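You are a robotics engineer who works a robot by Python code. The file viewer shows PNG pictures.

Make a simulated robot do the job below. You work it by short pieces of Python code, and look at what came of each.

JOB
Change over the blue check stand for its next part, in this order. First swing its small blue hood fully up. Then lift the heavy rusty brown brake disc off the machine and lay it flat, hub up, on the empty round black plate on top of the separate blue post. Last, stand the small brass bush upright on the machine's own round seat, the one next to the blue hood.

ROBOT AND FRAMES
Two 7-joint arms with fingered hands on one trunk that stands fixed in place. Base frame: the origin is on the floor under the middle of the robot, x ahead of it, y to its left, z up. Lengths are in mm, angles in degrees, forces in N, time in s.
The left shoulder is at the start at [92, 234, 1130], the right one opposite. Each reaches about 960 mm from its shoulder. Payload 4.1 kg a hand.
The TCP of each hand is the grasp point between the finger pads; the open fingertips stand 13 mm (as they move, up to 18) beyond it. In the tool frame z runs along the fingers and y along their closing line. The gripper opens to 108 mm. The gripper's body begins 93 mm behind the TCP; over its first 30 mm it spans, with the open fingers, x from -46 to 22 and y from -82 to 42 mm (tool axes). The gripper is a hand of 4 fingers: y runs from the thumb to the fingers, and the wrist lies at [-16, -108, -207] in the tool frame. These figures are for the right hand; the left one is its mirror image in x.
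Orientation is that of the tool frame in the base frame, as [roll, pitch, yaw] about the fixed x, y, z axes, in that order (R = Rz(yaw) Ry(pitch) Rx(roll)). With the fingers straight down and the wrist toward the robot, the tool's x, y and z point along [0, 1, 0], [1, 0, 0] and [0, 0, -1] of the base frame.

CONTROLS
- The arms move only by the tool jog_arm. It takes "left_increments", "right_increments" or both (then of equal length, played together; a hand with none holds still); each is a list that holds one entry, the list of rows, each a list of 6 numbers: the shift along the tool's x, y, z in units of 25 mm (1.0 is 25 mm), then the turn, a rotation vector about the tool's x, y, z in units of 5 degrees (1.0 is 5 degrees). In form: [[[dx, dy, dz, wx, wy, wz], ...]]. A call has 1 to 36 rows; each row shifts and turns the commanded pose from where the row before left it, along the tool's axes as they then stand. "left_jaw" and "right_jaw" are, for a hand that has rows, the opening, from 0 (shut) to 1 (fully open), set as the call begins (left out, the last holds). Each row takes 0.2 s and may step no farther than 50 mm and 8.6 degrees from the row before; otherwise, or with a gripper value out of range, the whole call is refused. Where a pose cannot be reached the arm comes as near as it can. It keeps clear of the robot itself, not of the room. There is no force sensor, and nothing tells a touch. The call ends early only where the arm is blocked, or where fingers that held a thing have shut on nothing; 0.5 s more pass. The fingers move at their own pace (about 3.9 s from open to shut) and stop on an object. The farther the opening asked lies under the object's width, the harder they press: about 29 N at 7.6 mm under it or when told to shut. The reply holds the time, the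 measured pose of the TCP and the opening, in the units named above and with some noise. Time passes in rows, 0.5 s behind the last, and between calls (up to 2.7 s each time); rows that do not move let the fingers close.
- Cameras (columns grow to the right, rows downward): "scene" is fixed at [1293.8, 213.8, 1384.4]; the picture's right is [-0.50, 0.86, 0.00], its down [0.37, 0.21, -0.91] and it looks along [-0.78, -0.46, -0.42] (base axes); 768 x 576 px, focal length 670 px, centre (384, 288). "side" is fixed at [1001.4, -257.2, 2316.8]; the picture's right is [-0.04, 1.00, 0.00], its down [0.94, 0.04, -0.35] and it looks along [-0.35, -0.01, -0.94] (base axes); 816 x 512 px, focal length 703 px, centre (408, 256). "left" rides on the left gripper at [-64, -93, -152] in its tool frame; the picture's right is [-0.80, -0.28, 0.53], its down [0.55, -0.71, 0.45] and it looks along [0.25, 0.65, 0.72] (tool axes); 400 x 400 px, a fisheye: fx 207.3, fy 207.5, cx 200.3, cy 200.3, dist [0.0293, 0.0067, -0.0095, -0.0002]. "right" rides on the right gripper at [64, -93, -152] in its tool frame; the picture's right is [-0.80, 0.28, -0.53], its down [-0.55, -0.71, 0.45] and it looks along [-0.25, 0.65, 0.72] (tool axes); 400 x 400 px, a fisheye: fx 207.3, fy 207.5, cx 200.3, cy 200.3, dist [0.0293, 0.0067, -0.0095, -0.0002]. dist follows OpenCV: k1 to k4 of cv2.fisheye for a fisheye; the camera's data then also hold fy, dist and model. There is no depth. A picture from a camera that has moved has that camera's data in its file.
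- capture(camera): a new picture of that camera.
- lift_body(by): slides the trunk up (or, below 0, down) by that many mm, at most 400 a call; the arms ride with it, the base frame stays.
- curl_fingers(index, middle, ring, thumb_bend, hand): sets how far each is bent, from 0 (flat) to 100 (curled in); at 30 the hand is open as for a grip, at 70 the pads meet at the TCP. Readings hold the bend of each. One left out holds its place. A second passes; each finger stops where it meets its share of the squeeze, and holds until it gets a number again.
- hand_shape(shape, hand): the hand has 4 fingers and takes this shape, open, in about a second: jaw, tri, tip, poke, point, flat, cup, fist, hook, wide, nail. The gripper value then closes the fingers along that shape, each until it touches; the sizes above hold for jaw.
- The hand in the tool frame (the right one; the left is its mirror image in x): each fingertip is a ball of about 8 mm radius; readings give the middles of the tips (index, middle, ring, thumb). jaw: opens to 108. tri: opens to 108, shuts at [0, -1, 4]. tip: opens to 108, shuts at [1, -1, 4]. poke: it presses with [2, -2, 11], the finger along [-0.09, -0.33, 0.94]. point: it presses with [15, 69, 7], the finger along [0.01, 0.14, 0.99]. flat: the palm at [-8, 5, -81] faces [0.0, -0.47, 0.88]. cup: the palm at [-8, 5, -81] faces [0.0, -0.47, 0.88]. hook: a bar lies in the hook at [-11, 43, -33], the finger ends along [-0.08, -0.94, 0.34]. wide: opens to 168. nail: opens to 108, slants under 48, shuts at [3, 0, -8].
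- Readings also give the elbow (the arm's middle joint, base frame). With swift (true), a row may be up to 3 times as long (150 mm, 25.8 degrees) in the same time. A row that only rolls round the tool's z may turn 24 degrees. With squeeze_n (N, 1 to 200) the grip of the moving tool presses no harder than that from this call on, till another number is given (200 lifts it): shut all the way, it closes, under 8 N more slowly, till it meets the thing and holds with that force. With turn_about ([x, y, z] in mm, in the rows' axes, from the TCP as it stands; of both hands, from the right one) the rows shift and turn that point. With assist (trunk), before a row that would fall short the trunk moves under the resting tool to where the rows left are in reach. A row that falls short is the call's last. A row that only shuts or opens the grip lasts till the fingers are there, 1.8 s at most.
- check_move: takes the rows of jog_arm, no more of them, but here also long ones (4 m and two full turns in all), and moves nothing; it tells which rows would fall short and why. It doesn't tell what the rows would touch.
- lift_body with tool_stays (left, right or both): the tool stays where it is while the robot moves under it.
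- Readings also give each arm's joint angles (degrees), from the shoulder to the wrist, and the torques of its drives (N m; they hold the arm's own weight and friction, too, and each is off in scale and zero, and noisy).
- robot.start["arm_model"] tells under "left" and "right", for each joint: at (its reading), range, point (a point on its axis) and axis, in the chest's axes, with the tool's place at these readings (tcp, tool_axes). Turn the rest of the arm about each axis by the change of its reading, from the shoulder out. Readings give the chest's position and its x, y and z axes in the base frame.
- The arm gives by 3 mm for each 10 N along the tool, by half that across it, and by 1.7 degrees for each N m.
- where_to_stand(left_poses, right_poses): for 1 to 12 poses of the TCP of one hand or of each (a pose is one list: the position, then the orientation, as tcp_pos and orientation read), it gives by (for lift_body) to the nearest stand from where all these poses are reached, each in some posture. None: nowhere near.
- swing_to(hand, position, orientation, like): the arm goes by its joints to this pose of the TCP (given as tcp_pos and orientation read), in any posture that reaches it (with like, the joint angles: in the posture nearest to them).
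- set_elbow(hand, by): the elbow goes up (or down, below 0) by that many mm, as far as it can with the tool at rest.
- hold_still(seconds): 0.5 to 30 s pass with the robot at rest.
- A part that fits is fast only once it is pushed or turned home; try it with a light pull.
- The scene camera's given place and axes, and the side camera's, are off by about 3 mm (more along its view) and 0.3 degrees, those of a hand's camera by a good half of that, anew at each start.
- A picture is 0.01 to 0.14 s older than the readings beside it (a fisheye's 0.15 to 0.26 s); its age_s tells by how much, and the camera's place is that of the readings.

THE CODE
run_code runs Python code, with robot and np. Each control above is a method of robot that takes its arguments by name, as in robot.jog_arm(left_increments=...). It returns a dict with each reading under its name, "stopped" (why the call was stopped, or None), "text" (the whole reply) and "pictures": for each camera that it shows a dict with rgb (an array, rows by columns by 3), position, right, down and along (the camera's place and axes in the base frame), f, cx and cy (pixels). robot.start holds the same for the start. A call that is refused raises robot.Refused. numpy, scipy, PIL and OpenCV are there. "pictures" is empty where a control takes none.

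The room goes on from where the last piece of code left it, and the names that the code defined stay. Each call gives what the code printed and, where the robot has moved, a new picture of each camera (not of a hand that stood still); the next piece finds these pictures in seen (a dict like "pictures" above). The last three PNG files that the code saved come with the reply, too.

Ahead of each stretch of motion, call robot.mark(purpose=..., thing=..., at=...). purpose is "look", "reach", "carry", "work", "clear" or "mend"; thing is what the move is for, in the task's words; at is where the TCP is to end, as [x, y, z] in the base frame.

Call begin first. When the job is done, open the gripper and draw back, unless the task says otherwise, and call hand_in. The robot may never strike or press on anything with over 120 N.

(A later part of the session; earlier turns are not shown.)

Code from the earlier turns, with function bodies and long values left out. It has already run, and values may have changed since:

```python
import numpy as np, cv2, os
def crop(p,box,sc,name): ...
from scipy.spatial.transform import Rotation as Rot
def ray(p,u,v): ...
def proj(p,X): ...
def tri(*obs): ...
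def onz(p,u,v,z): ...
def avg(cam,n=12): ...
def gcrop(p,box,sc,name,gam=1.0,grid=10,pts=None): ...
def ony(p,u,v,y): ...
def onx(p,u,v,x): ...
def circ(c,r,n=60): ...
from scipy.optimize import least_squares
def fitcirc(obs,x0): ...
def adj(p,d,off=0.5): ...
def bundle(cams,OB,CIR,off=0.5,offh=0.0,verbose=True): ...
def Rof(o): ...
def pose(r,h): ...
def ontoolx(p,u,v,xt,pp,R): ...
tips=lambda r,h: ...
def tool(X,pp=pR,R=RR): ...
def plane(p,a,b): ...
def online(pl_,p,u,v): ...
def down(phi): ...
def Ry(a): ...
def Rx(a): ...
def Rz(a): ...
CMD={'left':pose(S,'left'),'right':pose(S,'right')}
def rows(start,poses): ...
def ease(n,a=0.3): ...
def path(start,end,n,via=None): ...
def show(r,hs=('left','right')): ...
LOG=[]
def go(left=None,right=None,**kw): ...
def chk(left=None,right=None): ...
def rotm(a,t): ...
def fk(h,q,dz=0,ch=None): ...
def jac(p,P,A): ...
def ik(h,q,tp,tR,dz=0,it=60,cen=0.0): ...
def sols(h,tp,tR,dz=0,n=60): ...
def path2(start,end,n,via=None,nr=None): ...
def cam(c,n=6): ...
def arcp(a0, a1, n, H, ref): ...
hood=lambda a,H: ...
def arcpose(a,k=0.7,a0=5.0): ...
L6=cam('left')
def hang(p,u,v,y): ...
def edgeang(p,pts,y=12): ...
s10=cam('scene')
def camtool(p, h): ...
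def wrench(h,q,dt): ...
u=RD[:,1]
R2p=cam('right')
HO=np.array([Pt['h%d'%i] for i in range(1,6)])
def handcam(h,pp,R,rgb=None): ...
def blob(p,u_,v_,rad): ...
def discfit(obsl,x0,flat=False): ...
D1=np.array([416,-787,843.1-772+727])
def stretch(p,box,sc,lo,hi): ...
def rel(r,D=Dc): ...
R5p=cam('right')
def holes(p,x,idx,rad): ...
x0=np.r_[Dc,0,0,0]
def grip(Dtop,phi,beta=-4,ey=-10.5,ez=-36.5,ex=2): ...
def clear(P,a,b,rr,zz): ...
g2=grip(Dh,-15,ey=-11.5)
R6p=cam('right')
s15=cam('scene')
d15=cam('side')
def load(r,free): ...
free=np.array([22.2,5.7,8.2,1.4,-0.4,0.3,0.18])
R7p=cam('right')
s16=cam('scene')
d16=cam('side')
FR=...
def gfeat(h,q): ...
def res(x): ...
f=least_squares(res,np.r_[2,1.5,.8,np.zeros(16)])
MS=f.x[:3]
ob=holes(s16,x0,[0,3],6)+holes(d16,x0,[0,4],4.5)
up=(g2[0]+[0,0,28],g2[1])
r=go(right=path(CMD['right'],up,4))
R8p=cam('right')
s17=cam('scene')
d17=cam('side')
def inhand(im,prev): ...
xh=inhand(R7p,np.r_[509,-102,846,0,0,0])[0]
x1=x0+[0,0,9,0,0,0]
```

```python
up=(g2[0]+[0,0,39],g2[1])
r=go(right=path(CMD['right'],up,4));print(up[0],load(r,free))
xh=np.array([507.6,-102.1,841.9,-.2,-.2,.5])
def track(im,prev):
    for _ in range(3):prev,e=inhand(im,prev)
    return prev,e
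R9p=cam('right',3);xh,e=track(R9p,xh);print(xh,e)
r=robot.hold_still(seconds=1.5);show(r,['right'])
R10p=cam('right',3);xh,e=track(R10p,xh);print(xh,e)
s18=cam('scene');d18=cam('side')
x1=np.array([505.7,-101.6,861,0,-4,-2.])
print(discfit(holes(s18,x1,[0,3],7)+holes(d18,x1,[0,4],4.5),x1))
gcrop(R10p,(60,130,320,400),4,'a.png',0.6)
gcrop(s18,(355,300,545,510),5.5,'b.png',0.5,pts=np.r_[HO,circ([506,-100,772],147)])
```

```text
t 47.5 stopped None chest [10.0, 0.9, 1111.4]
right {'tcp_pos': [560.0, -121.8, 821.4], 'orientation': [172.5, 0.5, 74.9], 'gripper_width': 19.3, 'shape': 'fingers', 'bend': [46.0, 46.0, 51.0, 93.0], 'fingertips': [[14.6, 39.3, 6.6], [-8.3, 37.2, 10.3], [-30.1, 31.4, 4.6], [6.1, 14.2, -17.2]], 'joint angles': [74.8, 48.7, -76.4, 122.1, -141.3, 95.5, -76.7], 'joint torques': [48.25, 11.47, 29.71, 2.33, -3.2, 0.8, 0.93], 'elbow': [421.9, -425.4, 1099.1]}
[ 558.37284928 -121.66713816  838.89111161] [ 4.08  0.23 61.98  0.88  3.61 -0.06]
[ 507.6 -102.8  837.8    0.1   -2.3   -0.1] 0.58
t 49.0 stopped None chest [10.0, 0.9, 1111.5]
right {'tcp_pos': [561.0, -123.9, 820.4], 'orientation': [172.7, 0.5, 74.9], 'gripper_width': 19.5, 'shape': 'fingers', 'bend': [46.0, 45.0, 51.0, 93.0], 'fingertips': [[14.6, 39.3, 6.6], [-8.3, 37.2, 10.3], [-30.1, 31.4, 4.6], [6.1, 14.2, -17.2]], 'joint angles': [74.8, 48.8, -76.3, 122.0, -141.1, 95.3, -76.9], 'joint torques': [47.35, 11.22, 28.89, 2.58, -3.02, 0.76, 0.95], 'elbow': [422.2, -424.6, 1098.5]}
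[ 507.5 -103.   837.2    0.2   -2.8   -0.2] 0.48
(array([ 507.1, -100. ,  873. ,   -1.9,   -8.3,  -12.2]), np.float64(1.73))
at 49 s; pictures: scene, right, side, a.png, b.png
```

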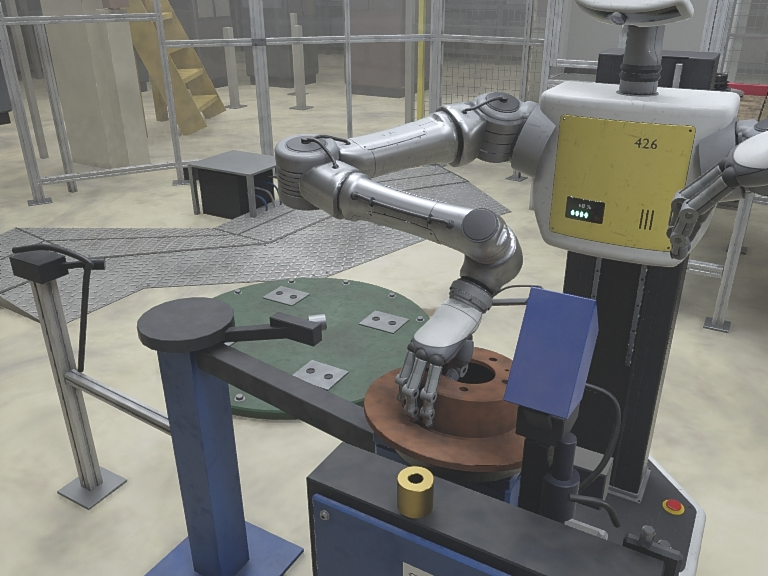

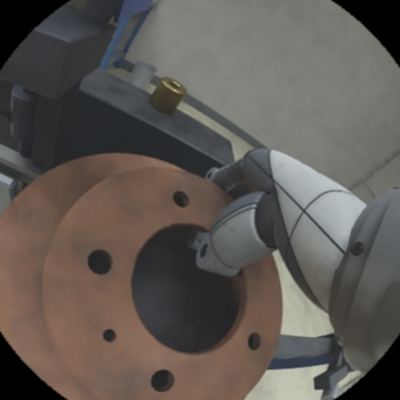

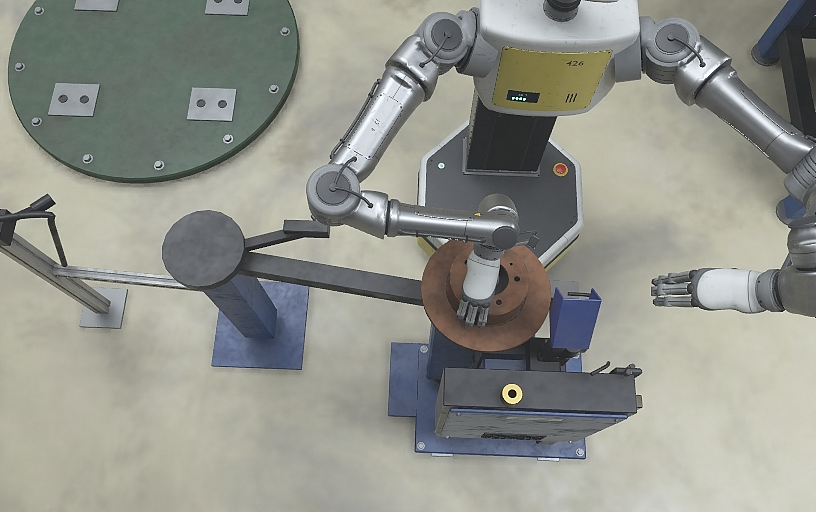

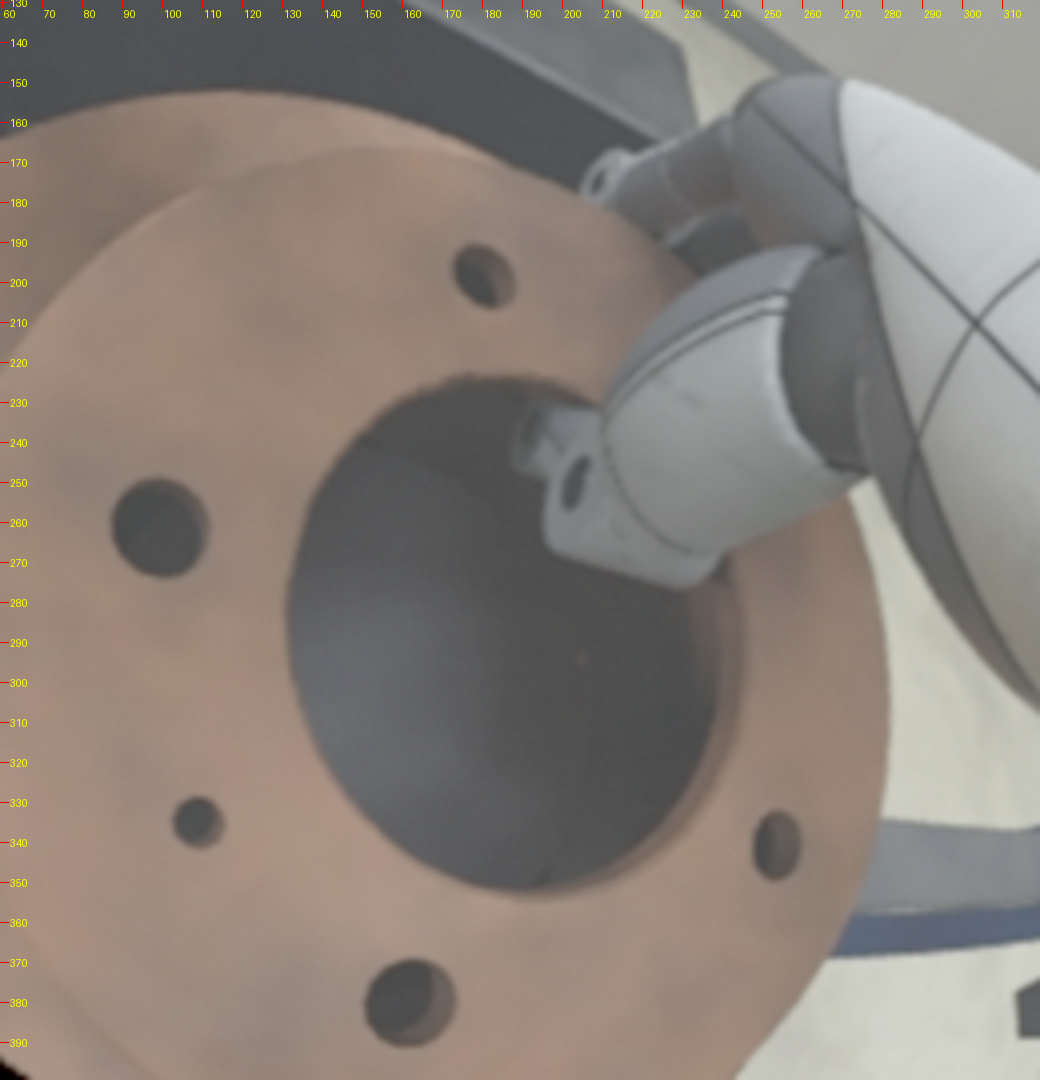

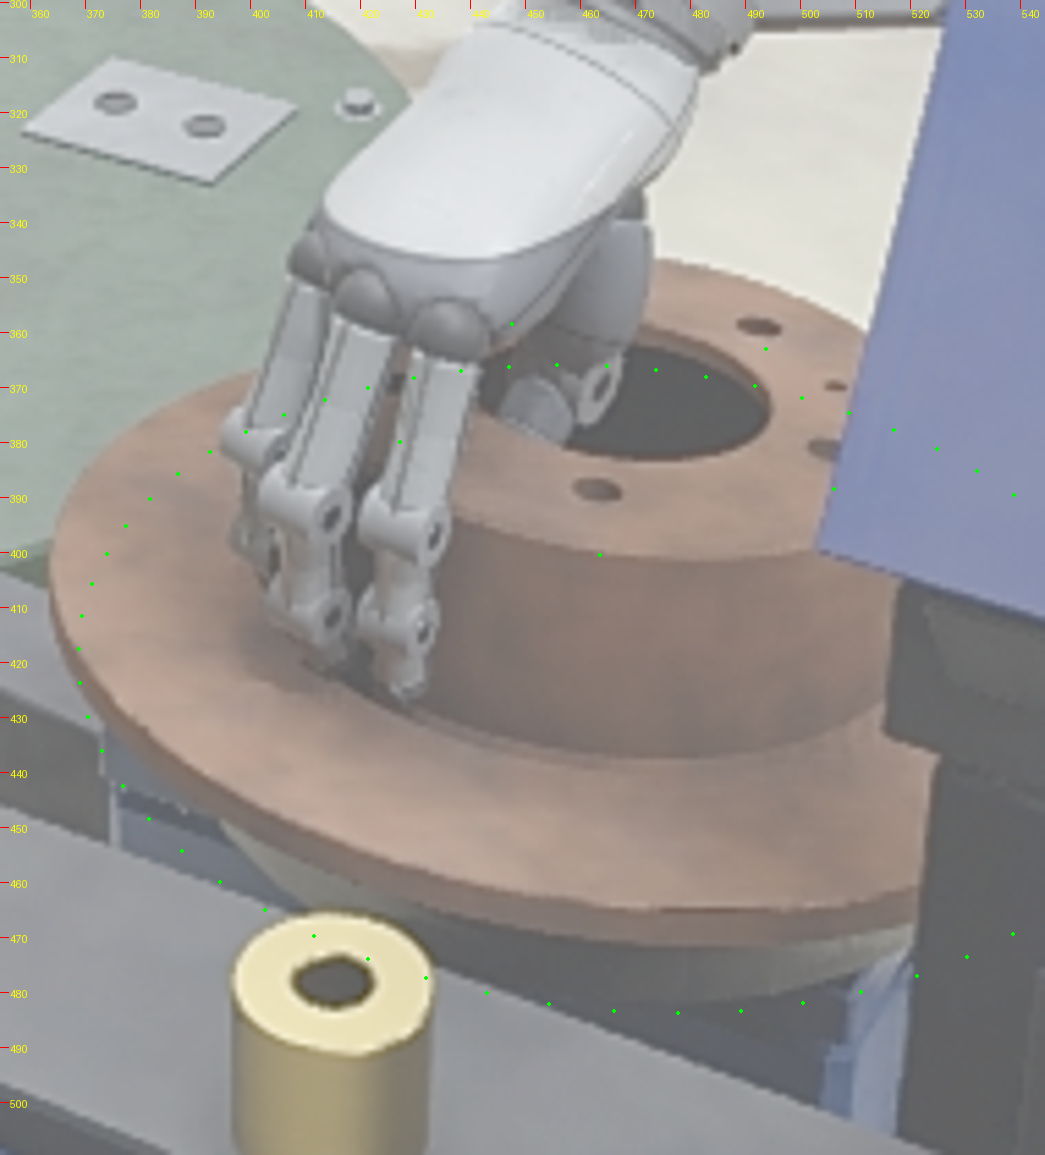

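```python
def world(r,xh):
    p,R=pose(r,'right');M=R@g2[1].T
    Rd=M@Rot.from_euler('zyx',xh[3:],degrees=True).as_matrix();c=p+M@(xh[:3]-g2[0])
    return np.r_[c,Rot.from_matrix(Rd).as_euler('zyx',degrees=True)].round(1)
xw=world(r,xh);print(xw);xw[2]-=3
print(discfit(holes(s18,xw,[0,3],6)+holes(d18,xw,[0],4.),xw))
up=(g2[0]+[0,0,51],g2[1])
r=go(right=path(CMD['right'],up,5));print(up[0],load(r,free))
R11p=cam('right',3);xh,e=track(R11p,xh);print(xh,e)
s19=cam('scene');d19=cam('side');l19=cam('left')
xw=world(r,xh);print(xw);xw[2]-=3
print(discfit(holes(s19,xw,[0,3],6)+holes(d19,xw,[0],4.),xw))
gcrop(R11p,(60,130,320,400),4,'a.png',0.6)
gcrop(s19,(355,300,545,510),5.5,'b.png',0.5,pts=np.r_[HO,circ([506,-100,772],138)])
```

```text
[ 508.3 -104.3  854.5    0.1   -5.9   -1.5]
(array([ 507.7, -100.2,  847.1,    3.8,   -6. ,   25.2]), np.float64(0.13))
t 50.1 stopped None chest [11.1, -0.1, 1112.0]
right {'tcp_pos': [562.8, -122.3, 833.8], 'orientation': [172.3, 0.4, 75.0], 'gripper_width': 21.0, 'shape': 'fingers', 'bend': [45.0, 44.0, 49.0, 92.0], 'fingertips': [[15.5, 40.3, 6.1], [-9.6, 39.8, 10.5], [-29.8, 33.3, 4.8], [5.6, 11.1, -14.8]], 'joint angles': [75.9, 49.2, -75.7, 122.3, -140.0, 95.8, -77.2], 'joint torques': [49.22, 11.39, 30.12, 2.14, -2.96, 0.68, 0.98], 'elbow': [425.8, -428.4, 1105.6]}
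[ 558.37284928 -121.66713816  850.89111161] [ 3.36  1.08 64.17  0.86  3.92 -0.17]
[ 507.1 -103.4  833.     0.6   -5.3   -0.8] 0.57
[ 509.6 -103.3  863.3    0.5   -8.8   -2.2]
(array([ 508.8, -102.9,  858.6,    3.5,  -12.2,    3.5]), np.float64(0.41))
at 50 s; pictures: scene, right, side, a.png, b.png
```

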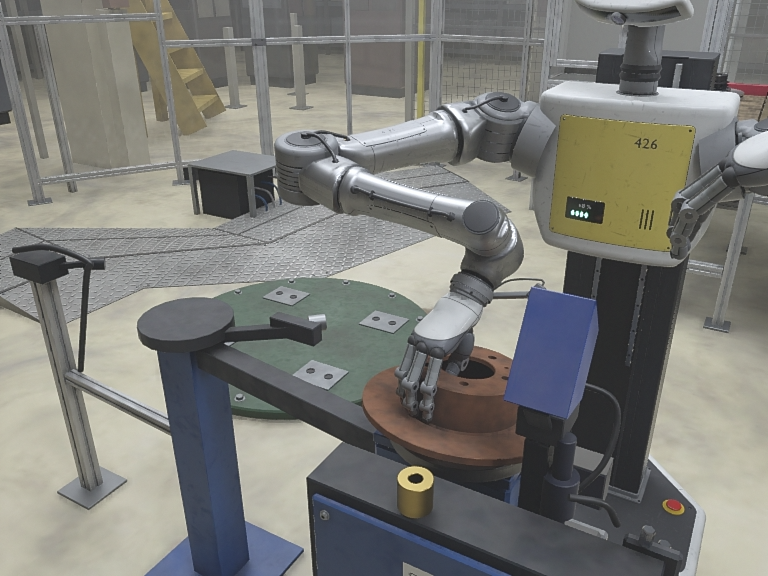

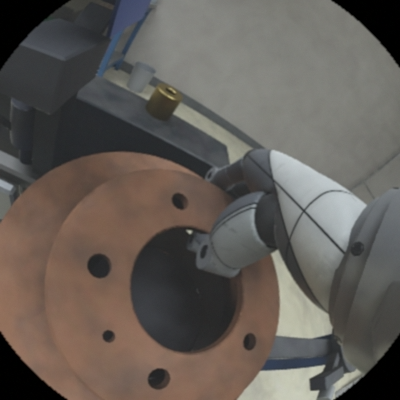

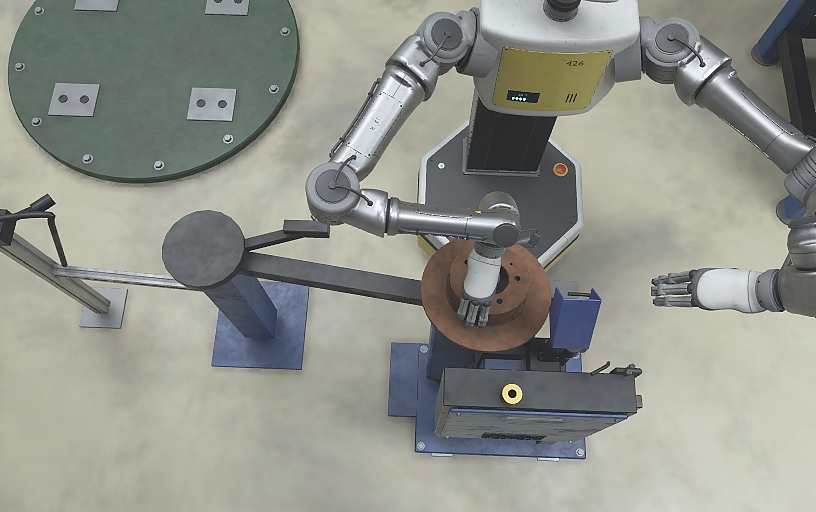

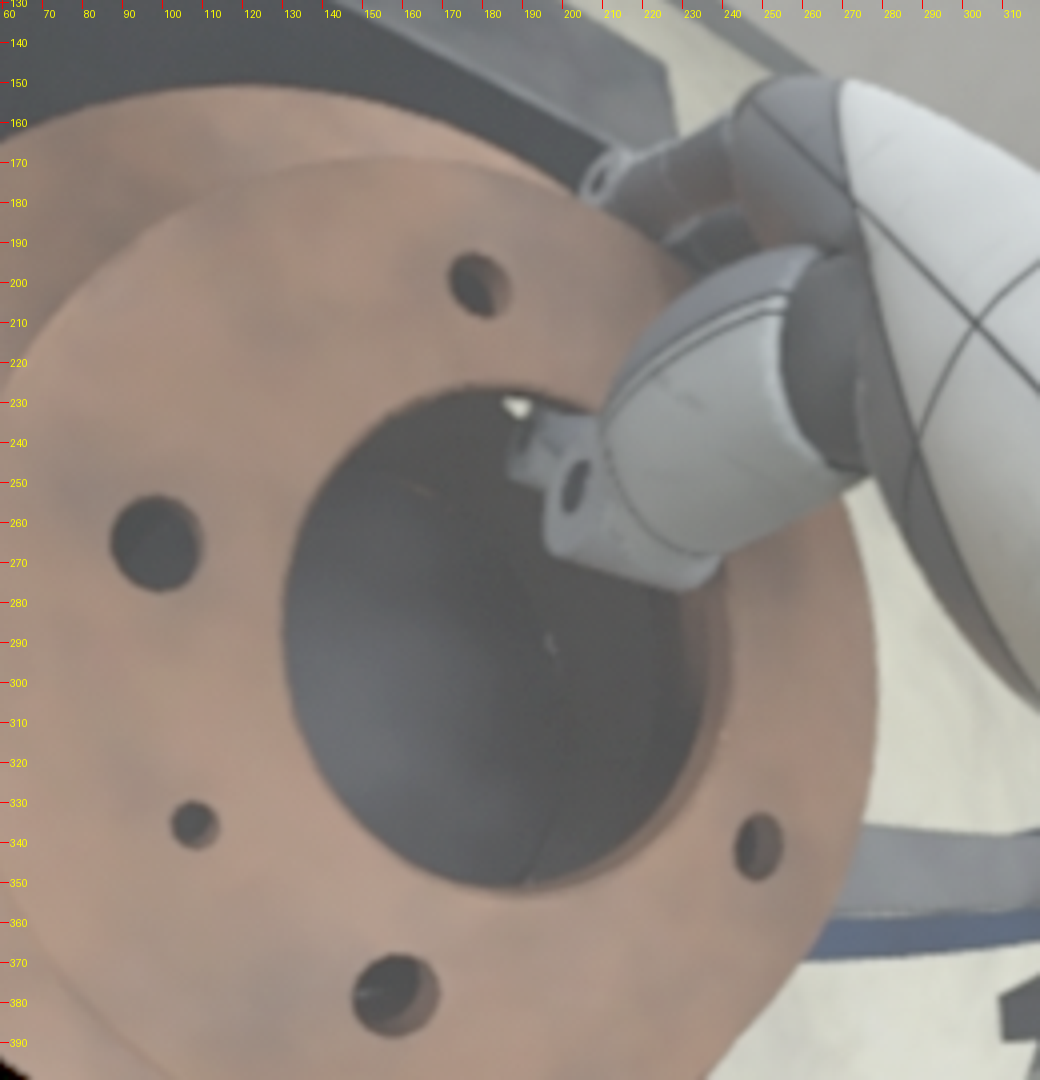

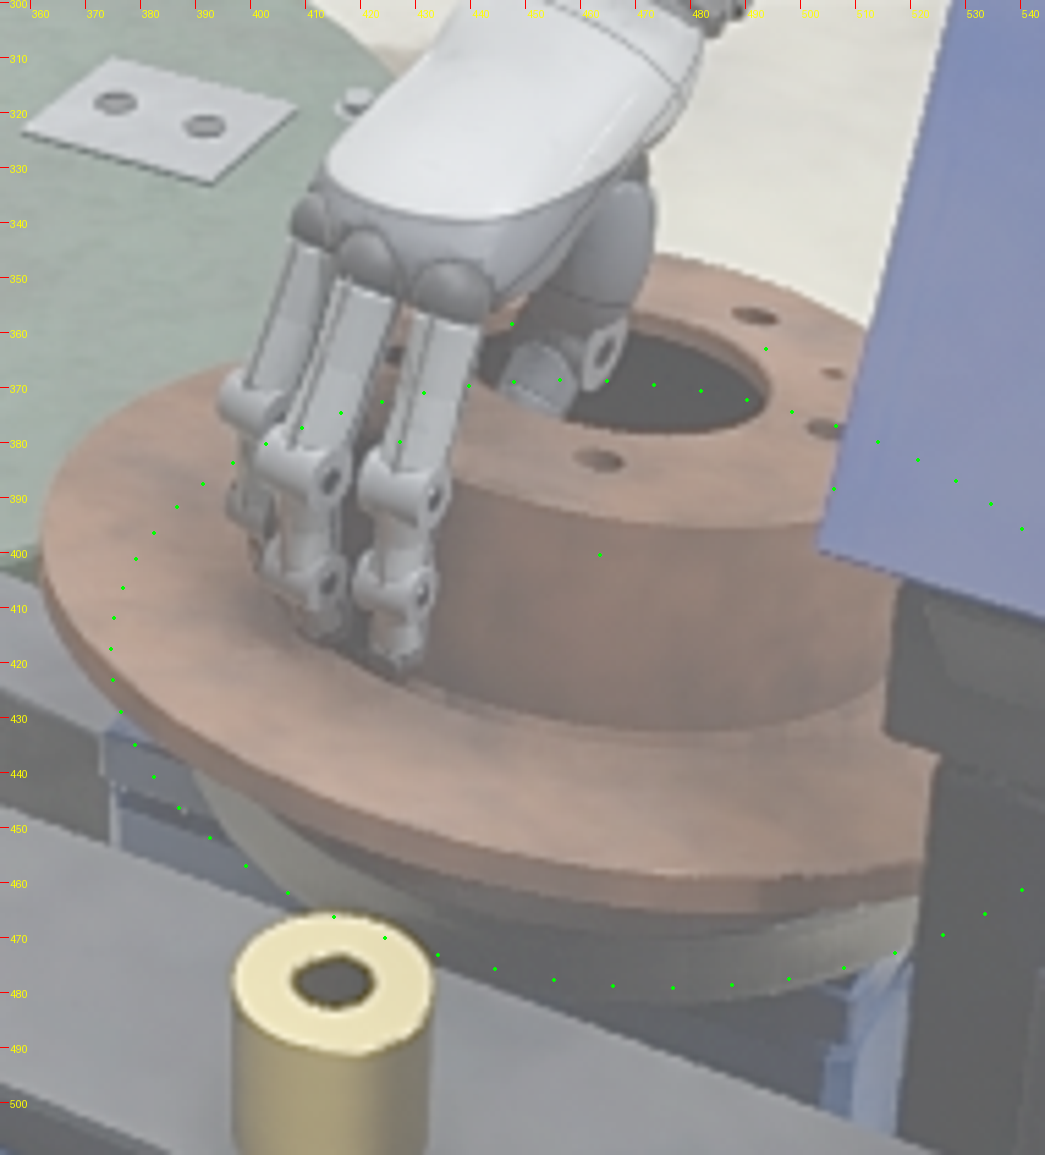

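```python
XH=[np.array(v) for v in([508.3,-101.6,846.3,-0.1,1.9,1.2],[507.6,-102.1,841.9,-.2,-.2,.5],[507.6,-102.8,837.8,.1,-2.3,-.1],xh)]
fo=np.mean([np.array(t)-gfeat('right',q)@MS for q,t in FR['right'][1:]],0)
for rr,x in zip(LOG[-4:],XH):
    q=rr['right_joint angles'];xw=world(rr,x);Rd=Rot.from_euler('zyx',xw[3:],degrees=True).as_matrix()
    p,R,P,A=fk('right',q);off=p-rr['right_tcp_pos']
    com=xw[:3]+Rd@[0,0,-50]+off;sp=np.array([506,-100,772.])-u*119+off
    dt=np.array(rr['right_joint torques'])-gfeat('right',q)@MS-fo
    a=np.cross(A,com-P)[:,2]/1000;b=np.cross(A,sp-P)[:,2]/1000
    bc=xw[:3]+Rd@[0,0,-71];n=Rd[:,2];gap=((bc-circ([506,-100,772],119))@n).min()
    print(xw,'gap',gap.round(1));print('   dt',dt.round(2),'ratio',(dt/a).round(1));print('   a',a.round(3),'b',b.round(3))
gcrop(l19,(195,130,305,240),9,'a.png',0.6,pts=circ([506,-100,772],119))
gcrop(s19,(355,400,545,510),6,'b.png',0.5,pts=circ([506,-100,772],119))
```

```text
[ 507.  -101.1  846.5   -0.3   -0.3   -0. ] gap 2.9
   dt [24.24  5.95 18.88  1.22 -2.86  0.83  0.6 ] ratio [ 58.9  77.4  55.4  24.7  89.9 281.7  38.9]
   a [ 0.412  0.077  0.341  0.049 -0.032  0.003  0.015] b [ 0.301  0.035  0.301  0.067  0.085 -0.026  0.015]
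[ 506.7 -102.7  851.2   -0.3   -3.5   -0.9] gap 0.5
   dt [24.69  5.33 19.92  1.99 -2.71  0.57  0.71] ratio [ 59.7  65.9  58.4  47.1  71.4 110.2  46.3]
   a [ 0.414  0.081  0.341  0.042 -0.038  0.005  0.015] b [ 0.3    0.038  0.302  0.06   0.081 -0.026  0.016]
[ 507.2 -102.   855.9   -0.    -5.5   -1.5] gap 0.5
   dt [25.9   5.59 21.44  1.4  -2.77  0.45  0.75] ratio [62.4 66.9 62.8 38.8 69.7 76.  50.8]
   a [ 0.415  0.084  0.341  0.036 -0.04   0.006  0.015] b [ 0.3    0.04   0.301  0.052  0.082 -0.025  0.015]
[ 509.6 -103.3  863.3    0.5   -8.8   -2.2] gap -0.3
   dt [26.84  5.54 21.82  1.36 -2.53  0.34  0.8 ] ratio [64.  62.9 63.5 49.3 58.5 52.5 55.6]
   a [ 0.419  0.088  0.343  0.028 -0.043  0.006  0.014] b [ 0.299  0.043  0.301  0.043  0.084 -0.025  0.015]
at 50 s; pictures: a.png, b.png
```

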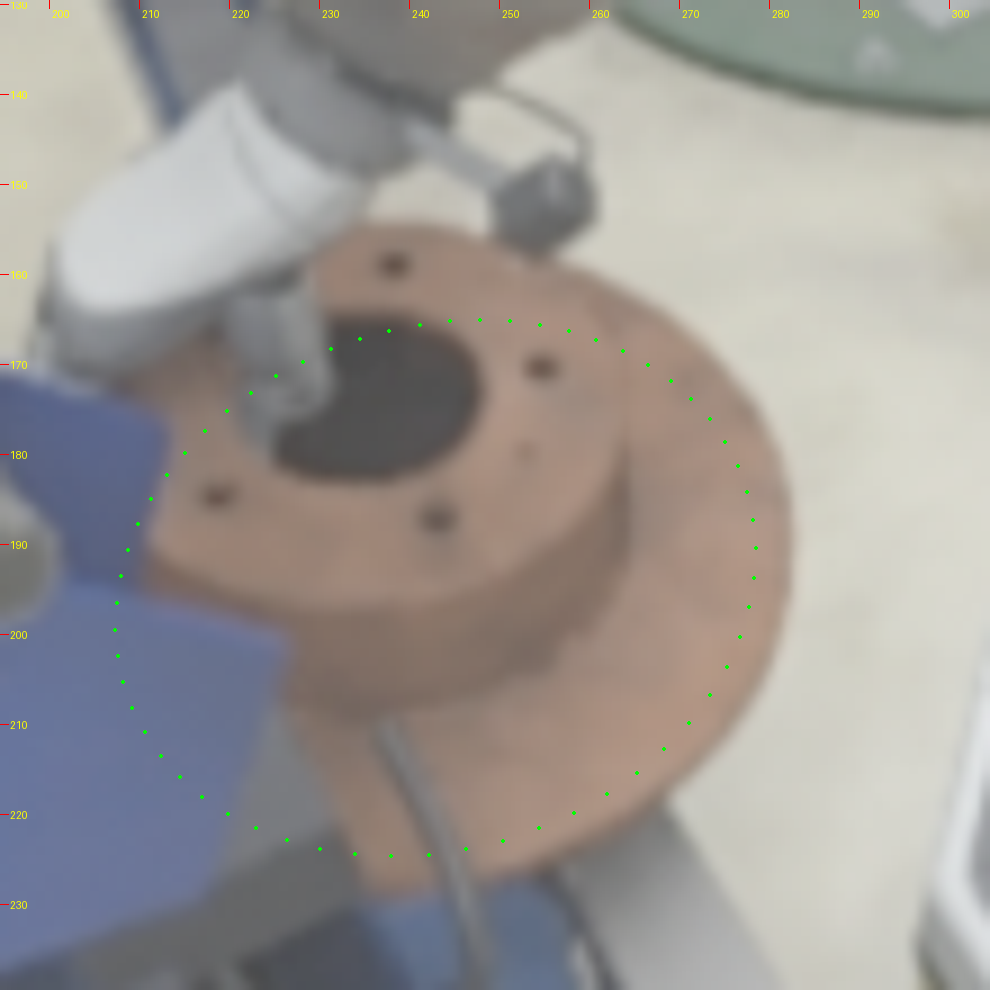

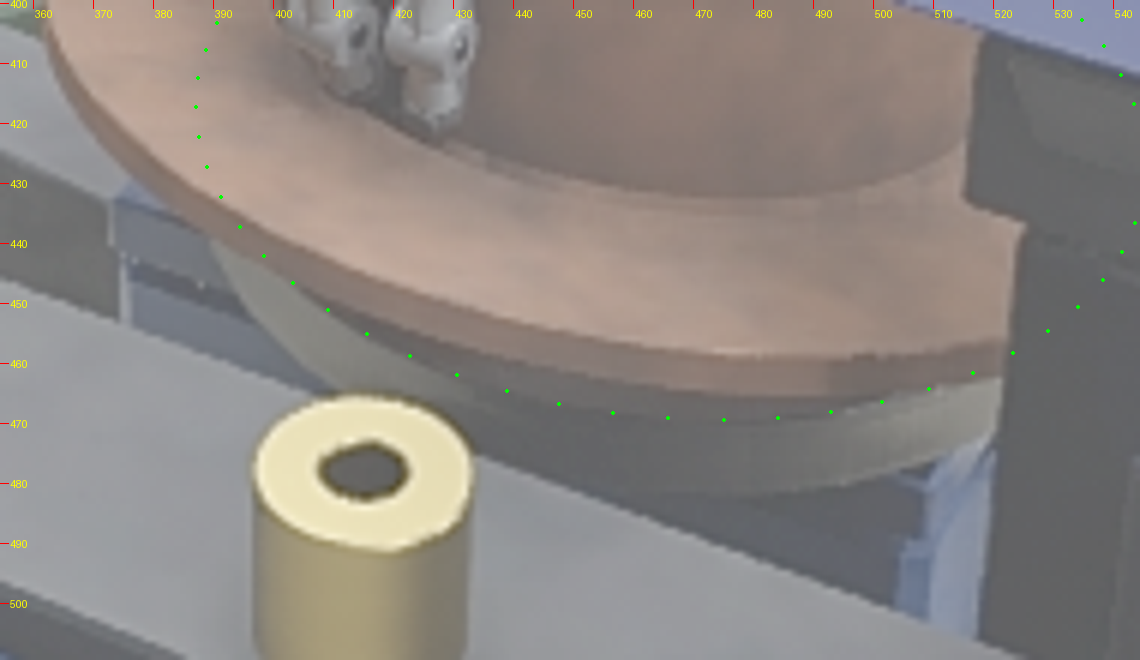

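```python
gcrop(R2p,(0,40,130,240),6,'a.png',0.45)
gcrop(R5p,(0,0,130,200),6,'b.png',0.45)
print([onx(s10,*q,x).round() for x in(645,660) for q in[(515.3,433.7),(525,437),(518,505)]])
print([ony(s10,*q,y).round() for y in(17,25) for q in[(515.3,433.7),(525,437),(518,505)]])
gcrop(L6,(190,215,340,345),7,'c.png',0.45)
```

```text
[array([645.,  21., 879.]), array([645.,  33., 879.]), array([645.,  33., 773.]), array([660.,  25., 891.]), array([660.,  37., 890.]), array([660.,  37., 787.])]
[array([632.,  17., 869.]), array([587.,  17., 834.]), array([586.,  17., 717.]), array([659.,  25., 890.]), array([616.,  25., 856.]), array([615.,  25., 744.])]
at 50 s; pictures: a.png, b.png, c.png
```

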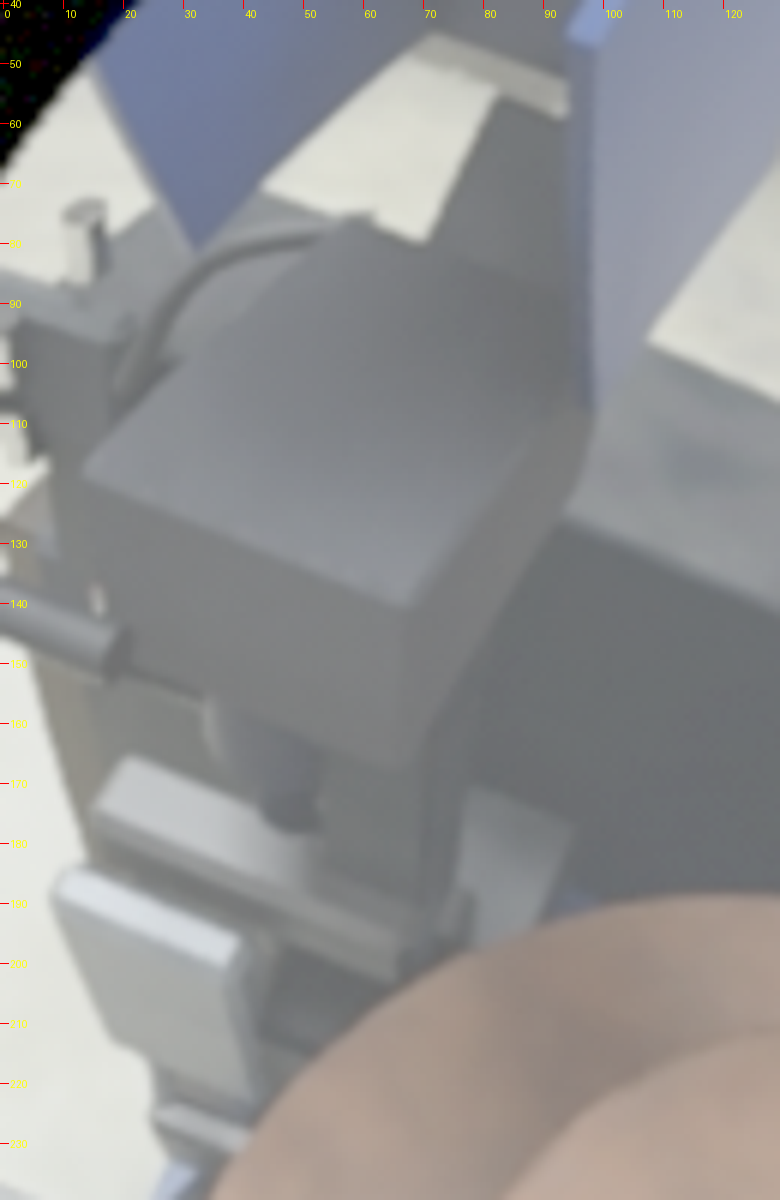

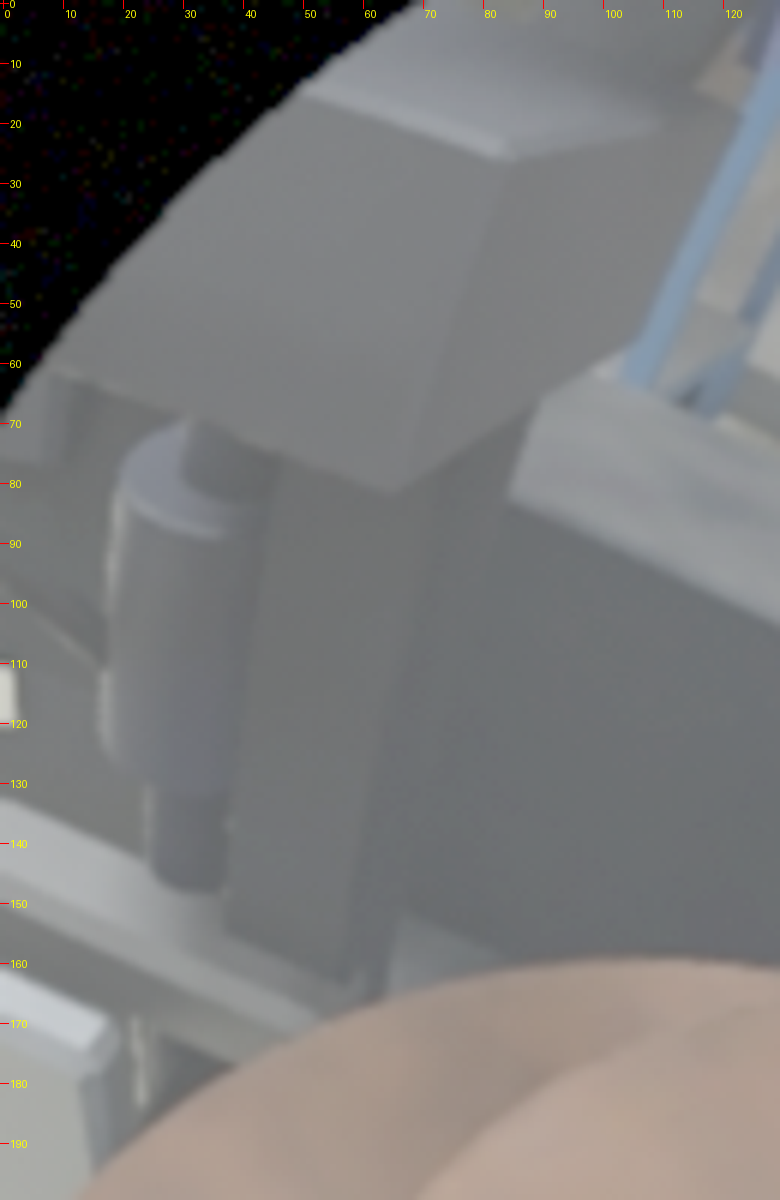

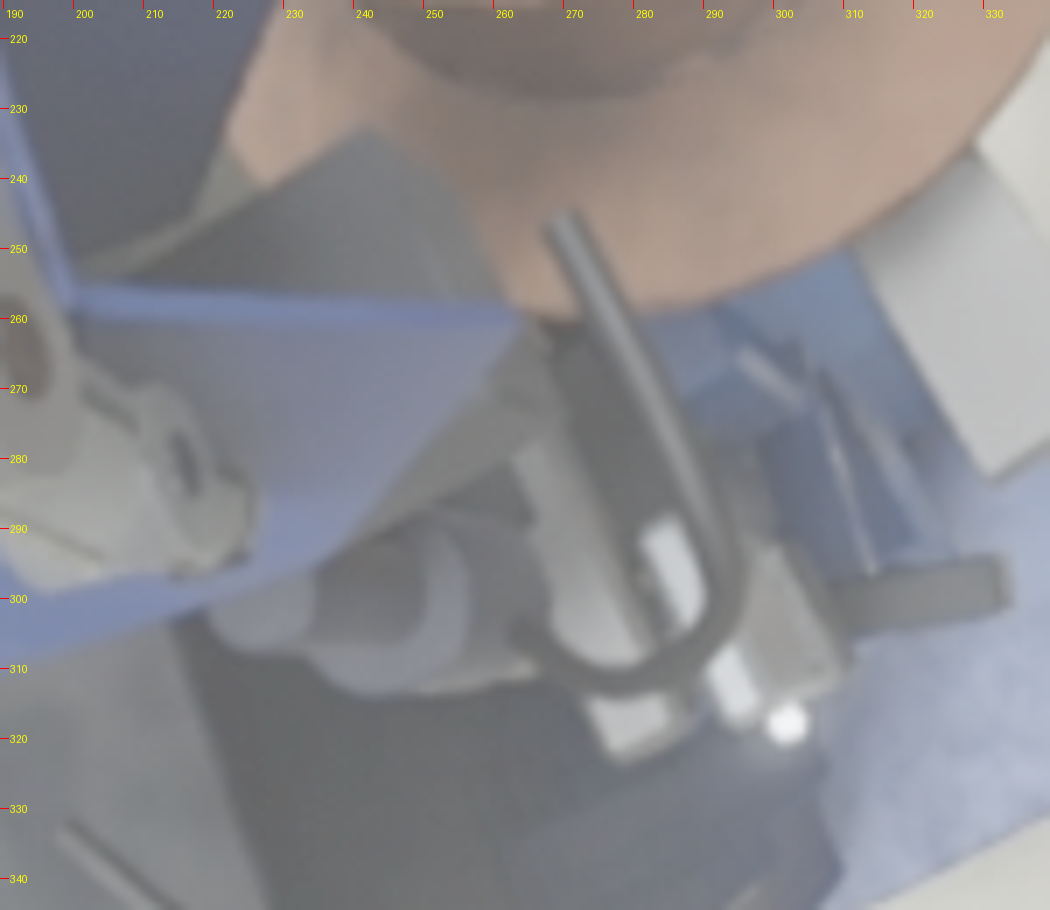

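```python
print(tri((R2p,66.5,167.5),(R5p,65,81.5)),tri((R2p,67,140),(R5p,84.5,25.5),(L6,242,232.5)),ony(R5p,65,120,28),ony(R5p,65,81.5,20))
def about(P,c,ax,deg,sh=(0,0,0)):
    M=Rot.from_rotvec(np.radians(deg)*np.array(ax)).as_matrix();return (c+M@(P[0]-c)+np.array(sh),M@P[1])
sp=np.array([506,-100,772.+18])-u*119
ps=[about(CMD['right'],sp,down(-15)[:,0],-8*s,(0,0,5*s)) for s in ease(7,.4)]
r=go(right=ps);print(CMD['right'][0],load(r,free))
def status(r,xh):
    q=r['right_joint angles'];xw=world(r,xh);Rd=Rot.from_euler('zyx',xw[3:],degrees=True).as_matrix()
    p,R,P,A=fk('right',q);com=xw[:3]+Rd@[0,0,-50]+p-r['right_tcp_pos']
    dt=np.array(r['right_joint torques'])-gfeat('right',q)@MS-fo;a=np.cross(A,com-P)[:,2]/1000
    bc=xw[:3]+Rd@[0,0,-71];n=Rd[:,2]
    print('inhand',xh,'world',xw,'tilt',np.degrees(np.arccos(n[2])).round(1),'bottom centre',bc.round(1),'gap seat',((bc-circ([506,-100,772],119))@n).min().round(1),'gap plate',((bc-circ([414.7,-780,727],98.8))@n).min().round(1))
    print('   dt',dt.round(2),'ratio',(dt/a).round(1))
R12p=cam('right',3);xh,e=track(R12p,xh);status(r,xh)
r=robot.hold_still(seconds=2);show(r,['right'])
R13p=cam('right',3);xh,e=track(R13p,xh);status(r,xh)
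s20=cam('scene')
gcrop(R13p,(60,130,320,400),4,'a.png',0.6)
gcrop(s20,(355,280,545,510),5,'b.png',0.5,pts=circ([506,-100,772],119))
```

```text
(array([579.3,  21.7, 880.1]), [0.2, 0.2]) (array([578.2,  20.9, 919.1]), [1.8, 0.8, 1.6]) [613.31323197  28.         824.19661935] [576.17132334  20.         881.91400254]
t 51.9 stopped None chest [11.0, -0.1, 1112.0]
right {'tcp_pos': [550.8, -120.4, 863.1], 'orientation': [164.7, 0.4, 75.2], 'gripper_width': 22.5, 'shape': 'fingers', 'bend': [45.0, 44.0, 49.0, 90.0], 'fingertips': [[15.4, 39.2, 5.9], [-9.5, 38.8, 9.4], [-29.8, 33.3, 4.8], [6.3, 9.9, -14.1]], 'joint angles': [78.7, 48.0, -76.8, 128.6, -144.7, 103.4, -72.8], 'joint torques': [47.37, 10.71, 28.27, 1.63, -4.5, 1.99, 0.93], 'elbow': [435.0, -410.8, 1122.1]}
[ 548.54030222 -119.03251512  879.68111577] [ 1.51  3.54 61.05  0.03  3.2  -0.76]
inhand [ 506.2 -103.8  830.3    0.7   -7.2   -1. ] world [ 493.9 -101.3  882.1    0.4  -18.    -4.4] tilt 18.5 bottom centre [ 515.8 -106.5  814.8] gap seat -0.7 gap plate 69.8
   dt [25.27  5.18 20.31  1.   -3.9   1.52  0.74] ratio [61.2 55.3 61.4 61.3 53.3 64.9 45.8]
t 53.9 stopped None chest [11.0, -0.1, 1112.0]
right {'tcp_pos': [550.8, -120.4, 863.1], 'orientation': [164.9, 0.4, 75.1], 'gripper_width': 22.6, 'shape': 'fingers', 'bend': [45.0, 44.0, 49.0, 91.0], 'fingertips': [[15.4, 39.2, 5.9], [-9.5, 38.8, 9.4], [-29.8, 33.3, 4.8], [6.4, 9.1, -15.6]], 'joint angles': [78.6, 48.0, -76.7, 128.5, -144.5, 103.3, -72.9], 'joint torques': [47.46, 11.69, 28.51, 1.16, -4.5, 1.86, 0.97], 'elbow': [428.6, -415.1, 1120.9]}
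inhand [ 506.  -103.8  829.8    0.8   -7.5   -1. ] world [ 493.9 -101.3  881.8    0.4  -18.1   -4.3] tilt 18.6 bottom centre [ 516.  -106.4  814.5] gap seat -1.2 gap plate 68.0
   dt [25.36  6.16 20.55  0.53 -3.91  1.39  0.78] ratio [61.4 66.  62.1 31.5 53.9 60.7 48.4]
at 54 s; pictures: scene, right, side, a.png, b.png
```

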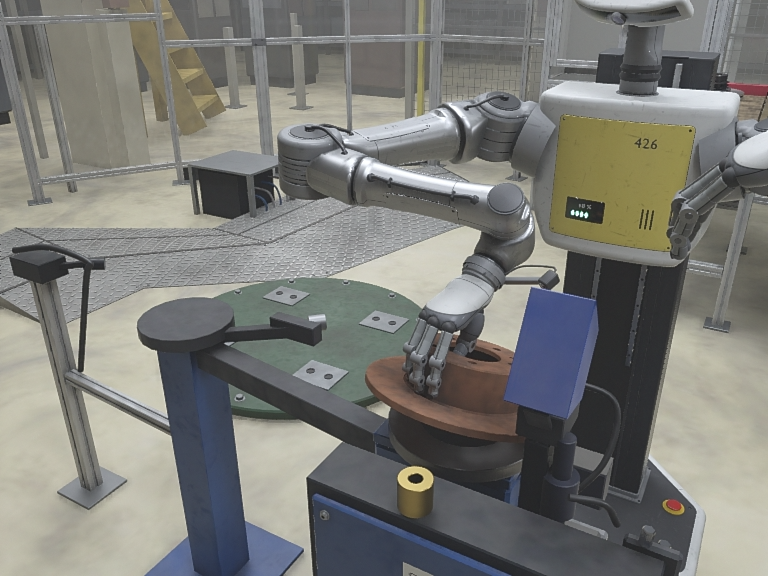

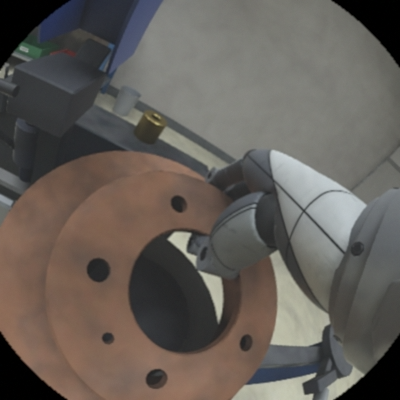

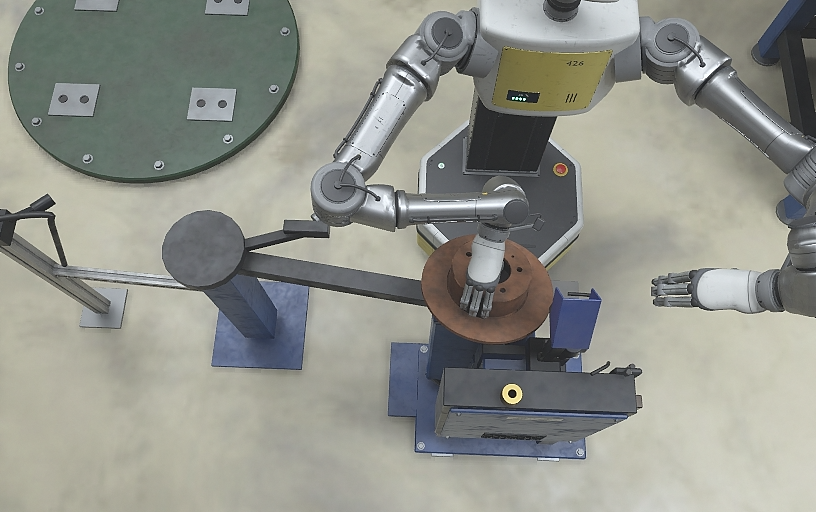

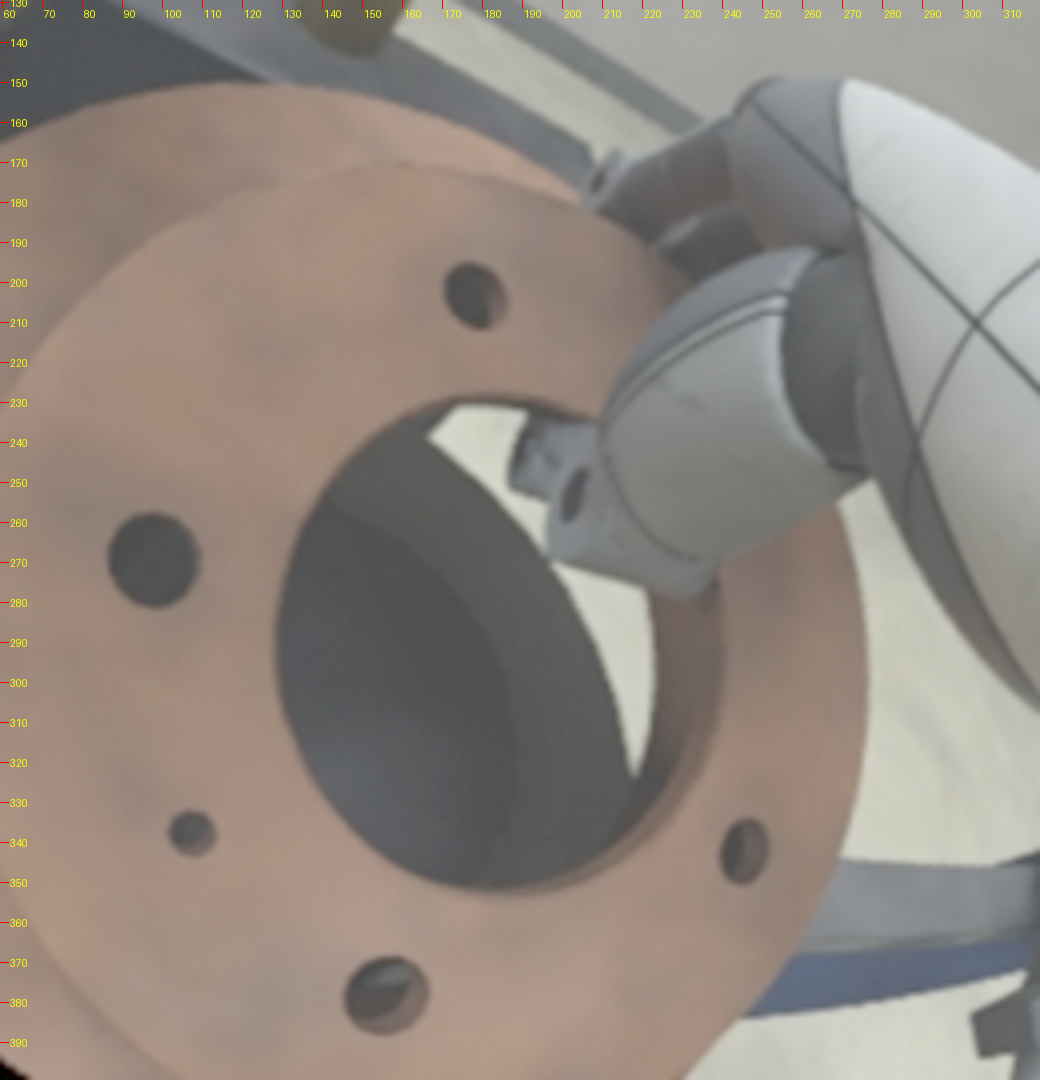

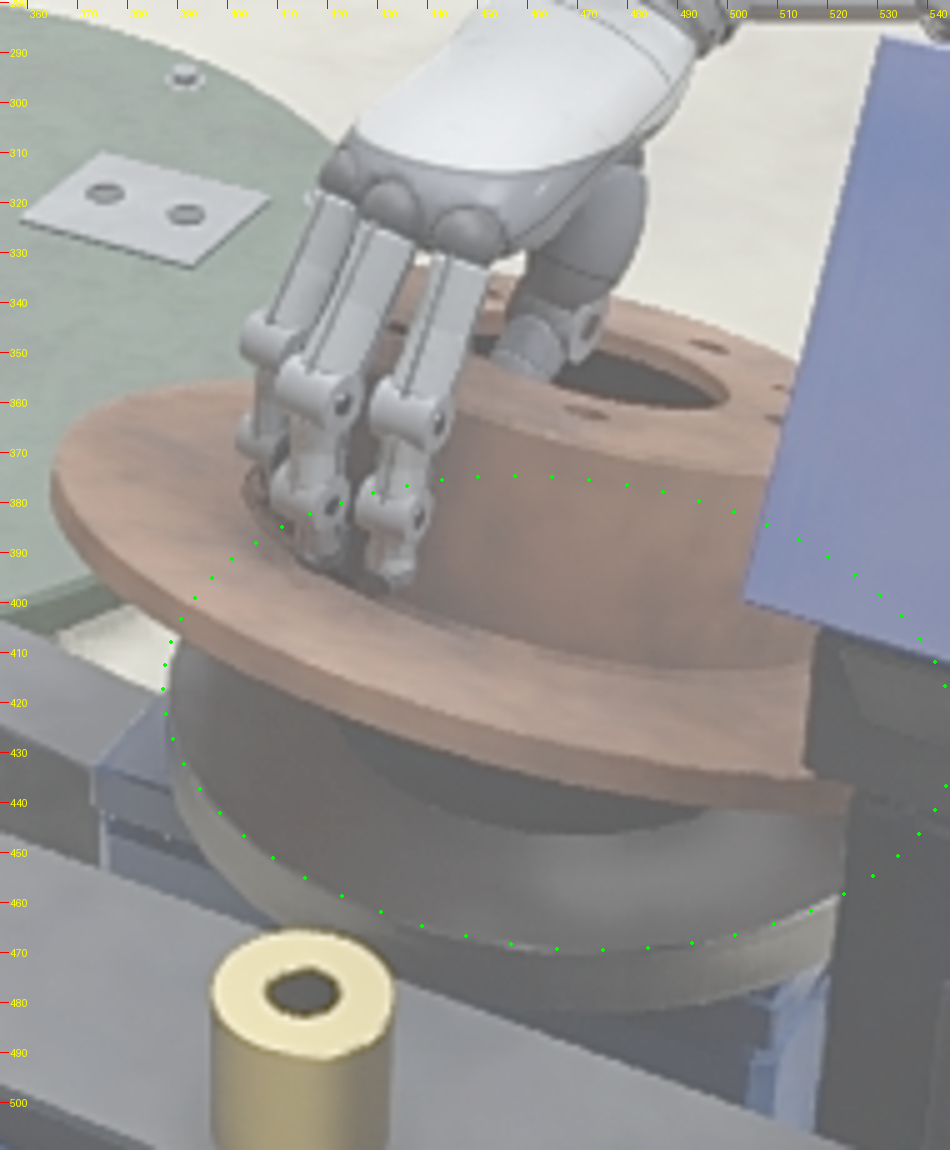

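```python
r=go(right=path(CMD['right'],(CMD['right'][0]+[0,0,12],CMD['right'][1]),4));print(CMD['right'][0])
R14p=cam('right',3);xh,e=track(R14p,xh);status(r,xh)
r=robot.hold_still(seconds=2);show(r,['right'])
R15p=cam('right',3);xh,e=track(R15p,xh);status(r,xh)
s21=cam('scene')
gcrop(R15p,(60,130,320,400),4,'a.png',0.6)
gcrop(s21,(355,280,545,510),5,'b.png',0.5,pts=circ([506,-100,772],119))
```

```text
t 55.2 stopped None chest [11.1, -0.2, 1111.9]
right {'tcp_pos': [553.1, -119.1, 873.3], 'orientation': [164.6, 0.3, 75.3], 'gripper_width': 24.2, 'shape': 'fingers', 'bend': [45.0, 43.0, 49.0, 89.0], 'fingertips': [[15.0, 39.8, 6.1], [-9.5, 40.4, 10.2], [-30.1, 34.1, 5.8], [5.4, 5.9, -11.9]], 'joint angles': [79.7, 48.6, -75.9, 128.9, -143.4, 103.5, -73.3], 'joint torques': [48.21, 11.64, 29.16, 0.73, -4.7, 1.82, 1.01], 'elbow': [430.8, -415.4, 1127.6]}
[ 548.54030222 -119.03251512  891.68111577]
inhand [ 504.7 -104.5  825.2    1.4  -10.2   -1.9] world [ 495.6 -101.2  887.     1.   -21.1   -5.2] tilt 21.7 bottom centre [ 521.2 -107.2  821. ] gap seat -4.5 gap plate 69.4
   dt [26.13  6.15 21.18  0.26 -4.09  1.36  0.82] ratio [62.8 63.1 63.8 31.4 53.7 57.9 53.1]
t 57.2 stopped None chest [11.0, -0.1, 1111.9]
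right {'tcp_pos': [553.2, -119.2, 873.4], 'orientation': [164.8, 0.3, 75.2], 'gripper_width': 25.0, 'shape': 'fingers', 'bend': [45.0, 43.0, 49.0, 89.0], 'fingertips': [[15.0, 39.8, 6.1], [-9.5, 40.4, 10.2], [-30.1, 34.1, 5.8], [4.2, 5.4, -10.9]], 'joint angles': [79.7, 48.7, -75.8, 128.8, -143.1, 103.3, -73.4], 'joint torques': [47.6, 10.85, 29.0, 1.22, -4.79, 1.98, 1.08], 'elbow': [429.6, -416.2, 1127.7]}
inhand [ 504.4 -104.6  824.7    1.5  -10.5   -2. ] world [ 495.6 -101.3  886.7    1.   -21.2   -5.3] tilt 21.8 bottom centre [ 521.3 -107.4  820.8] gap seat -5.1 gap plate 69.7
   dt [25.52  5.35 21.02  0.76 -4.19  1.53  0.89] ratio [61.4 54.9 63.2 94.8 55.6 66.2 58.1]
at 57 s; pictures: scene, right, side, a.png, b.png
```

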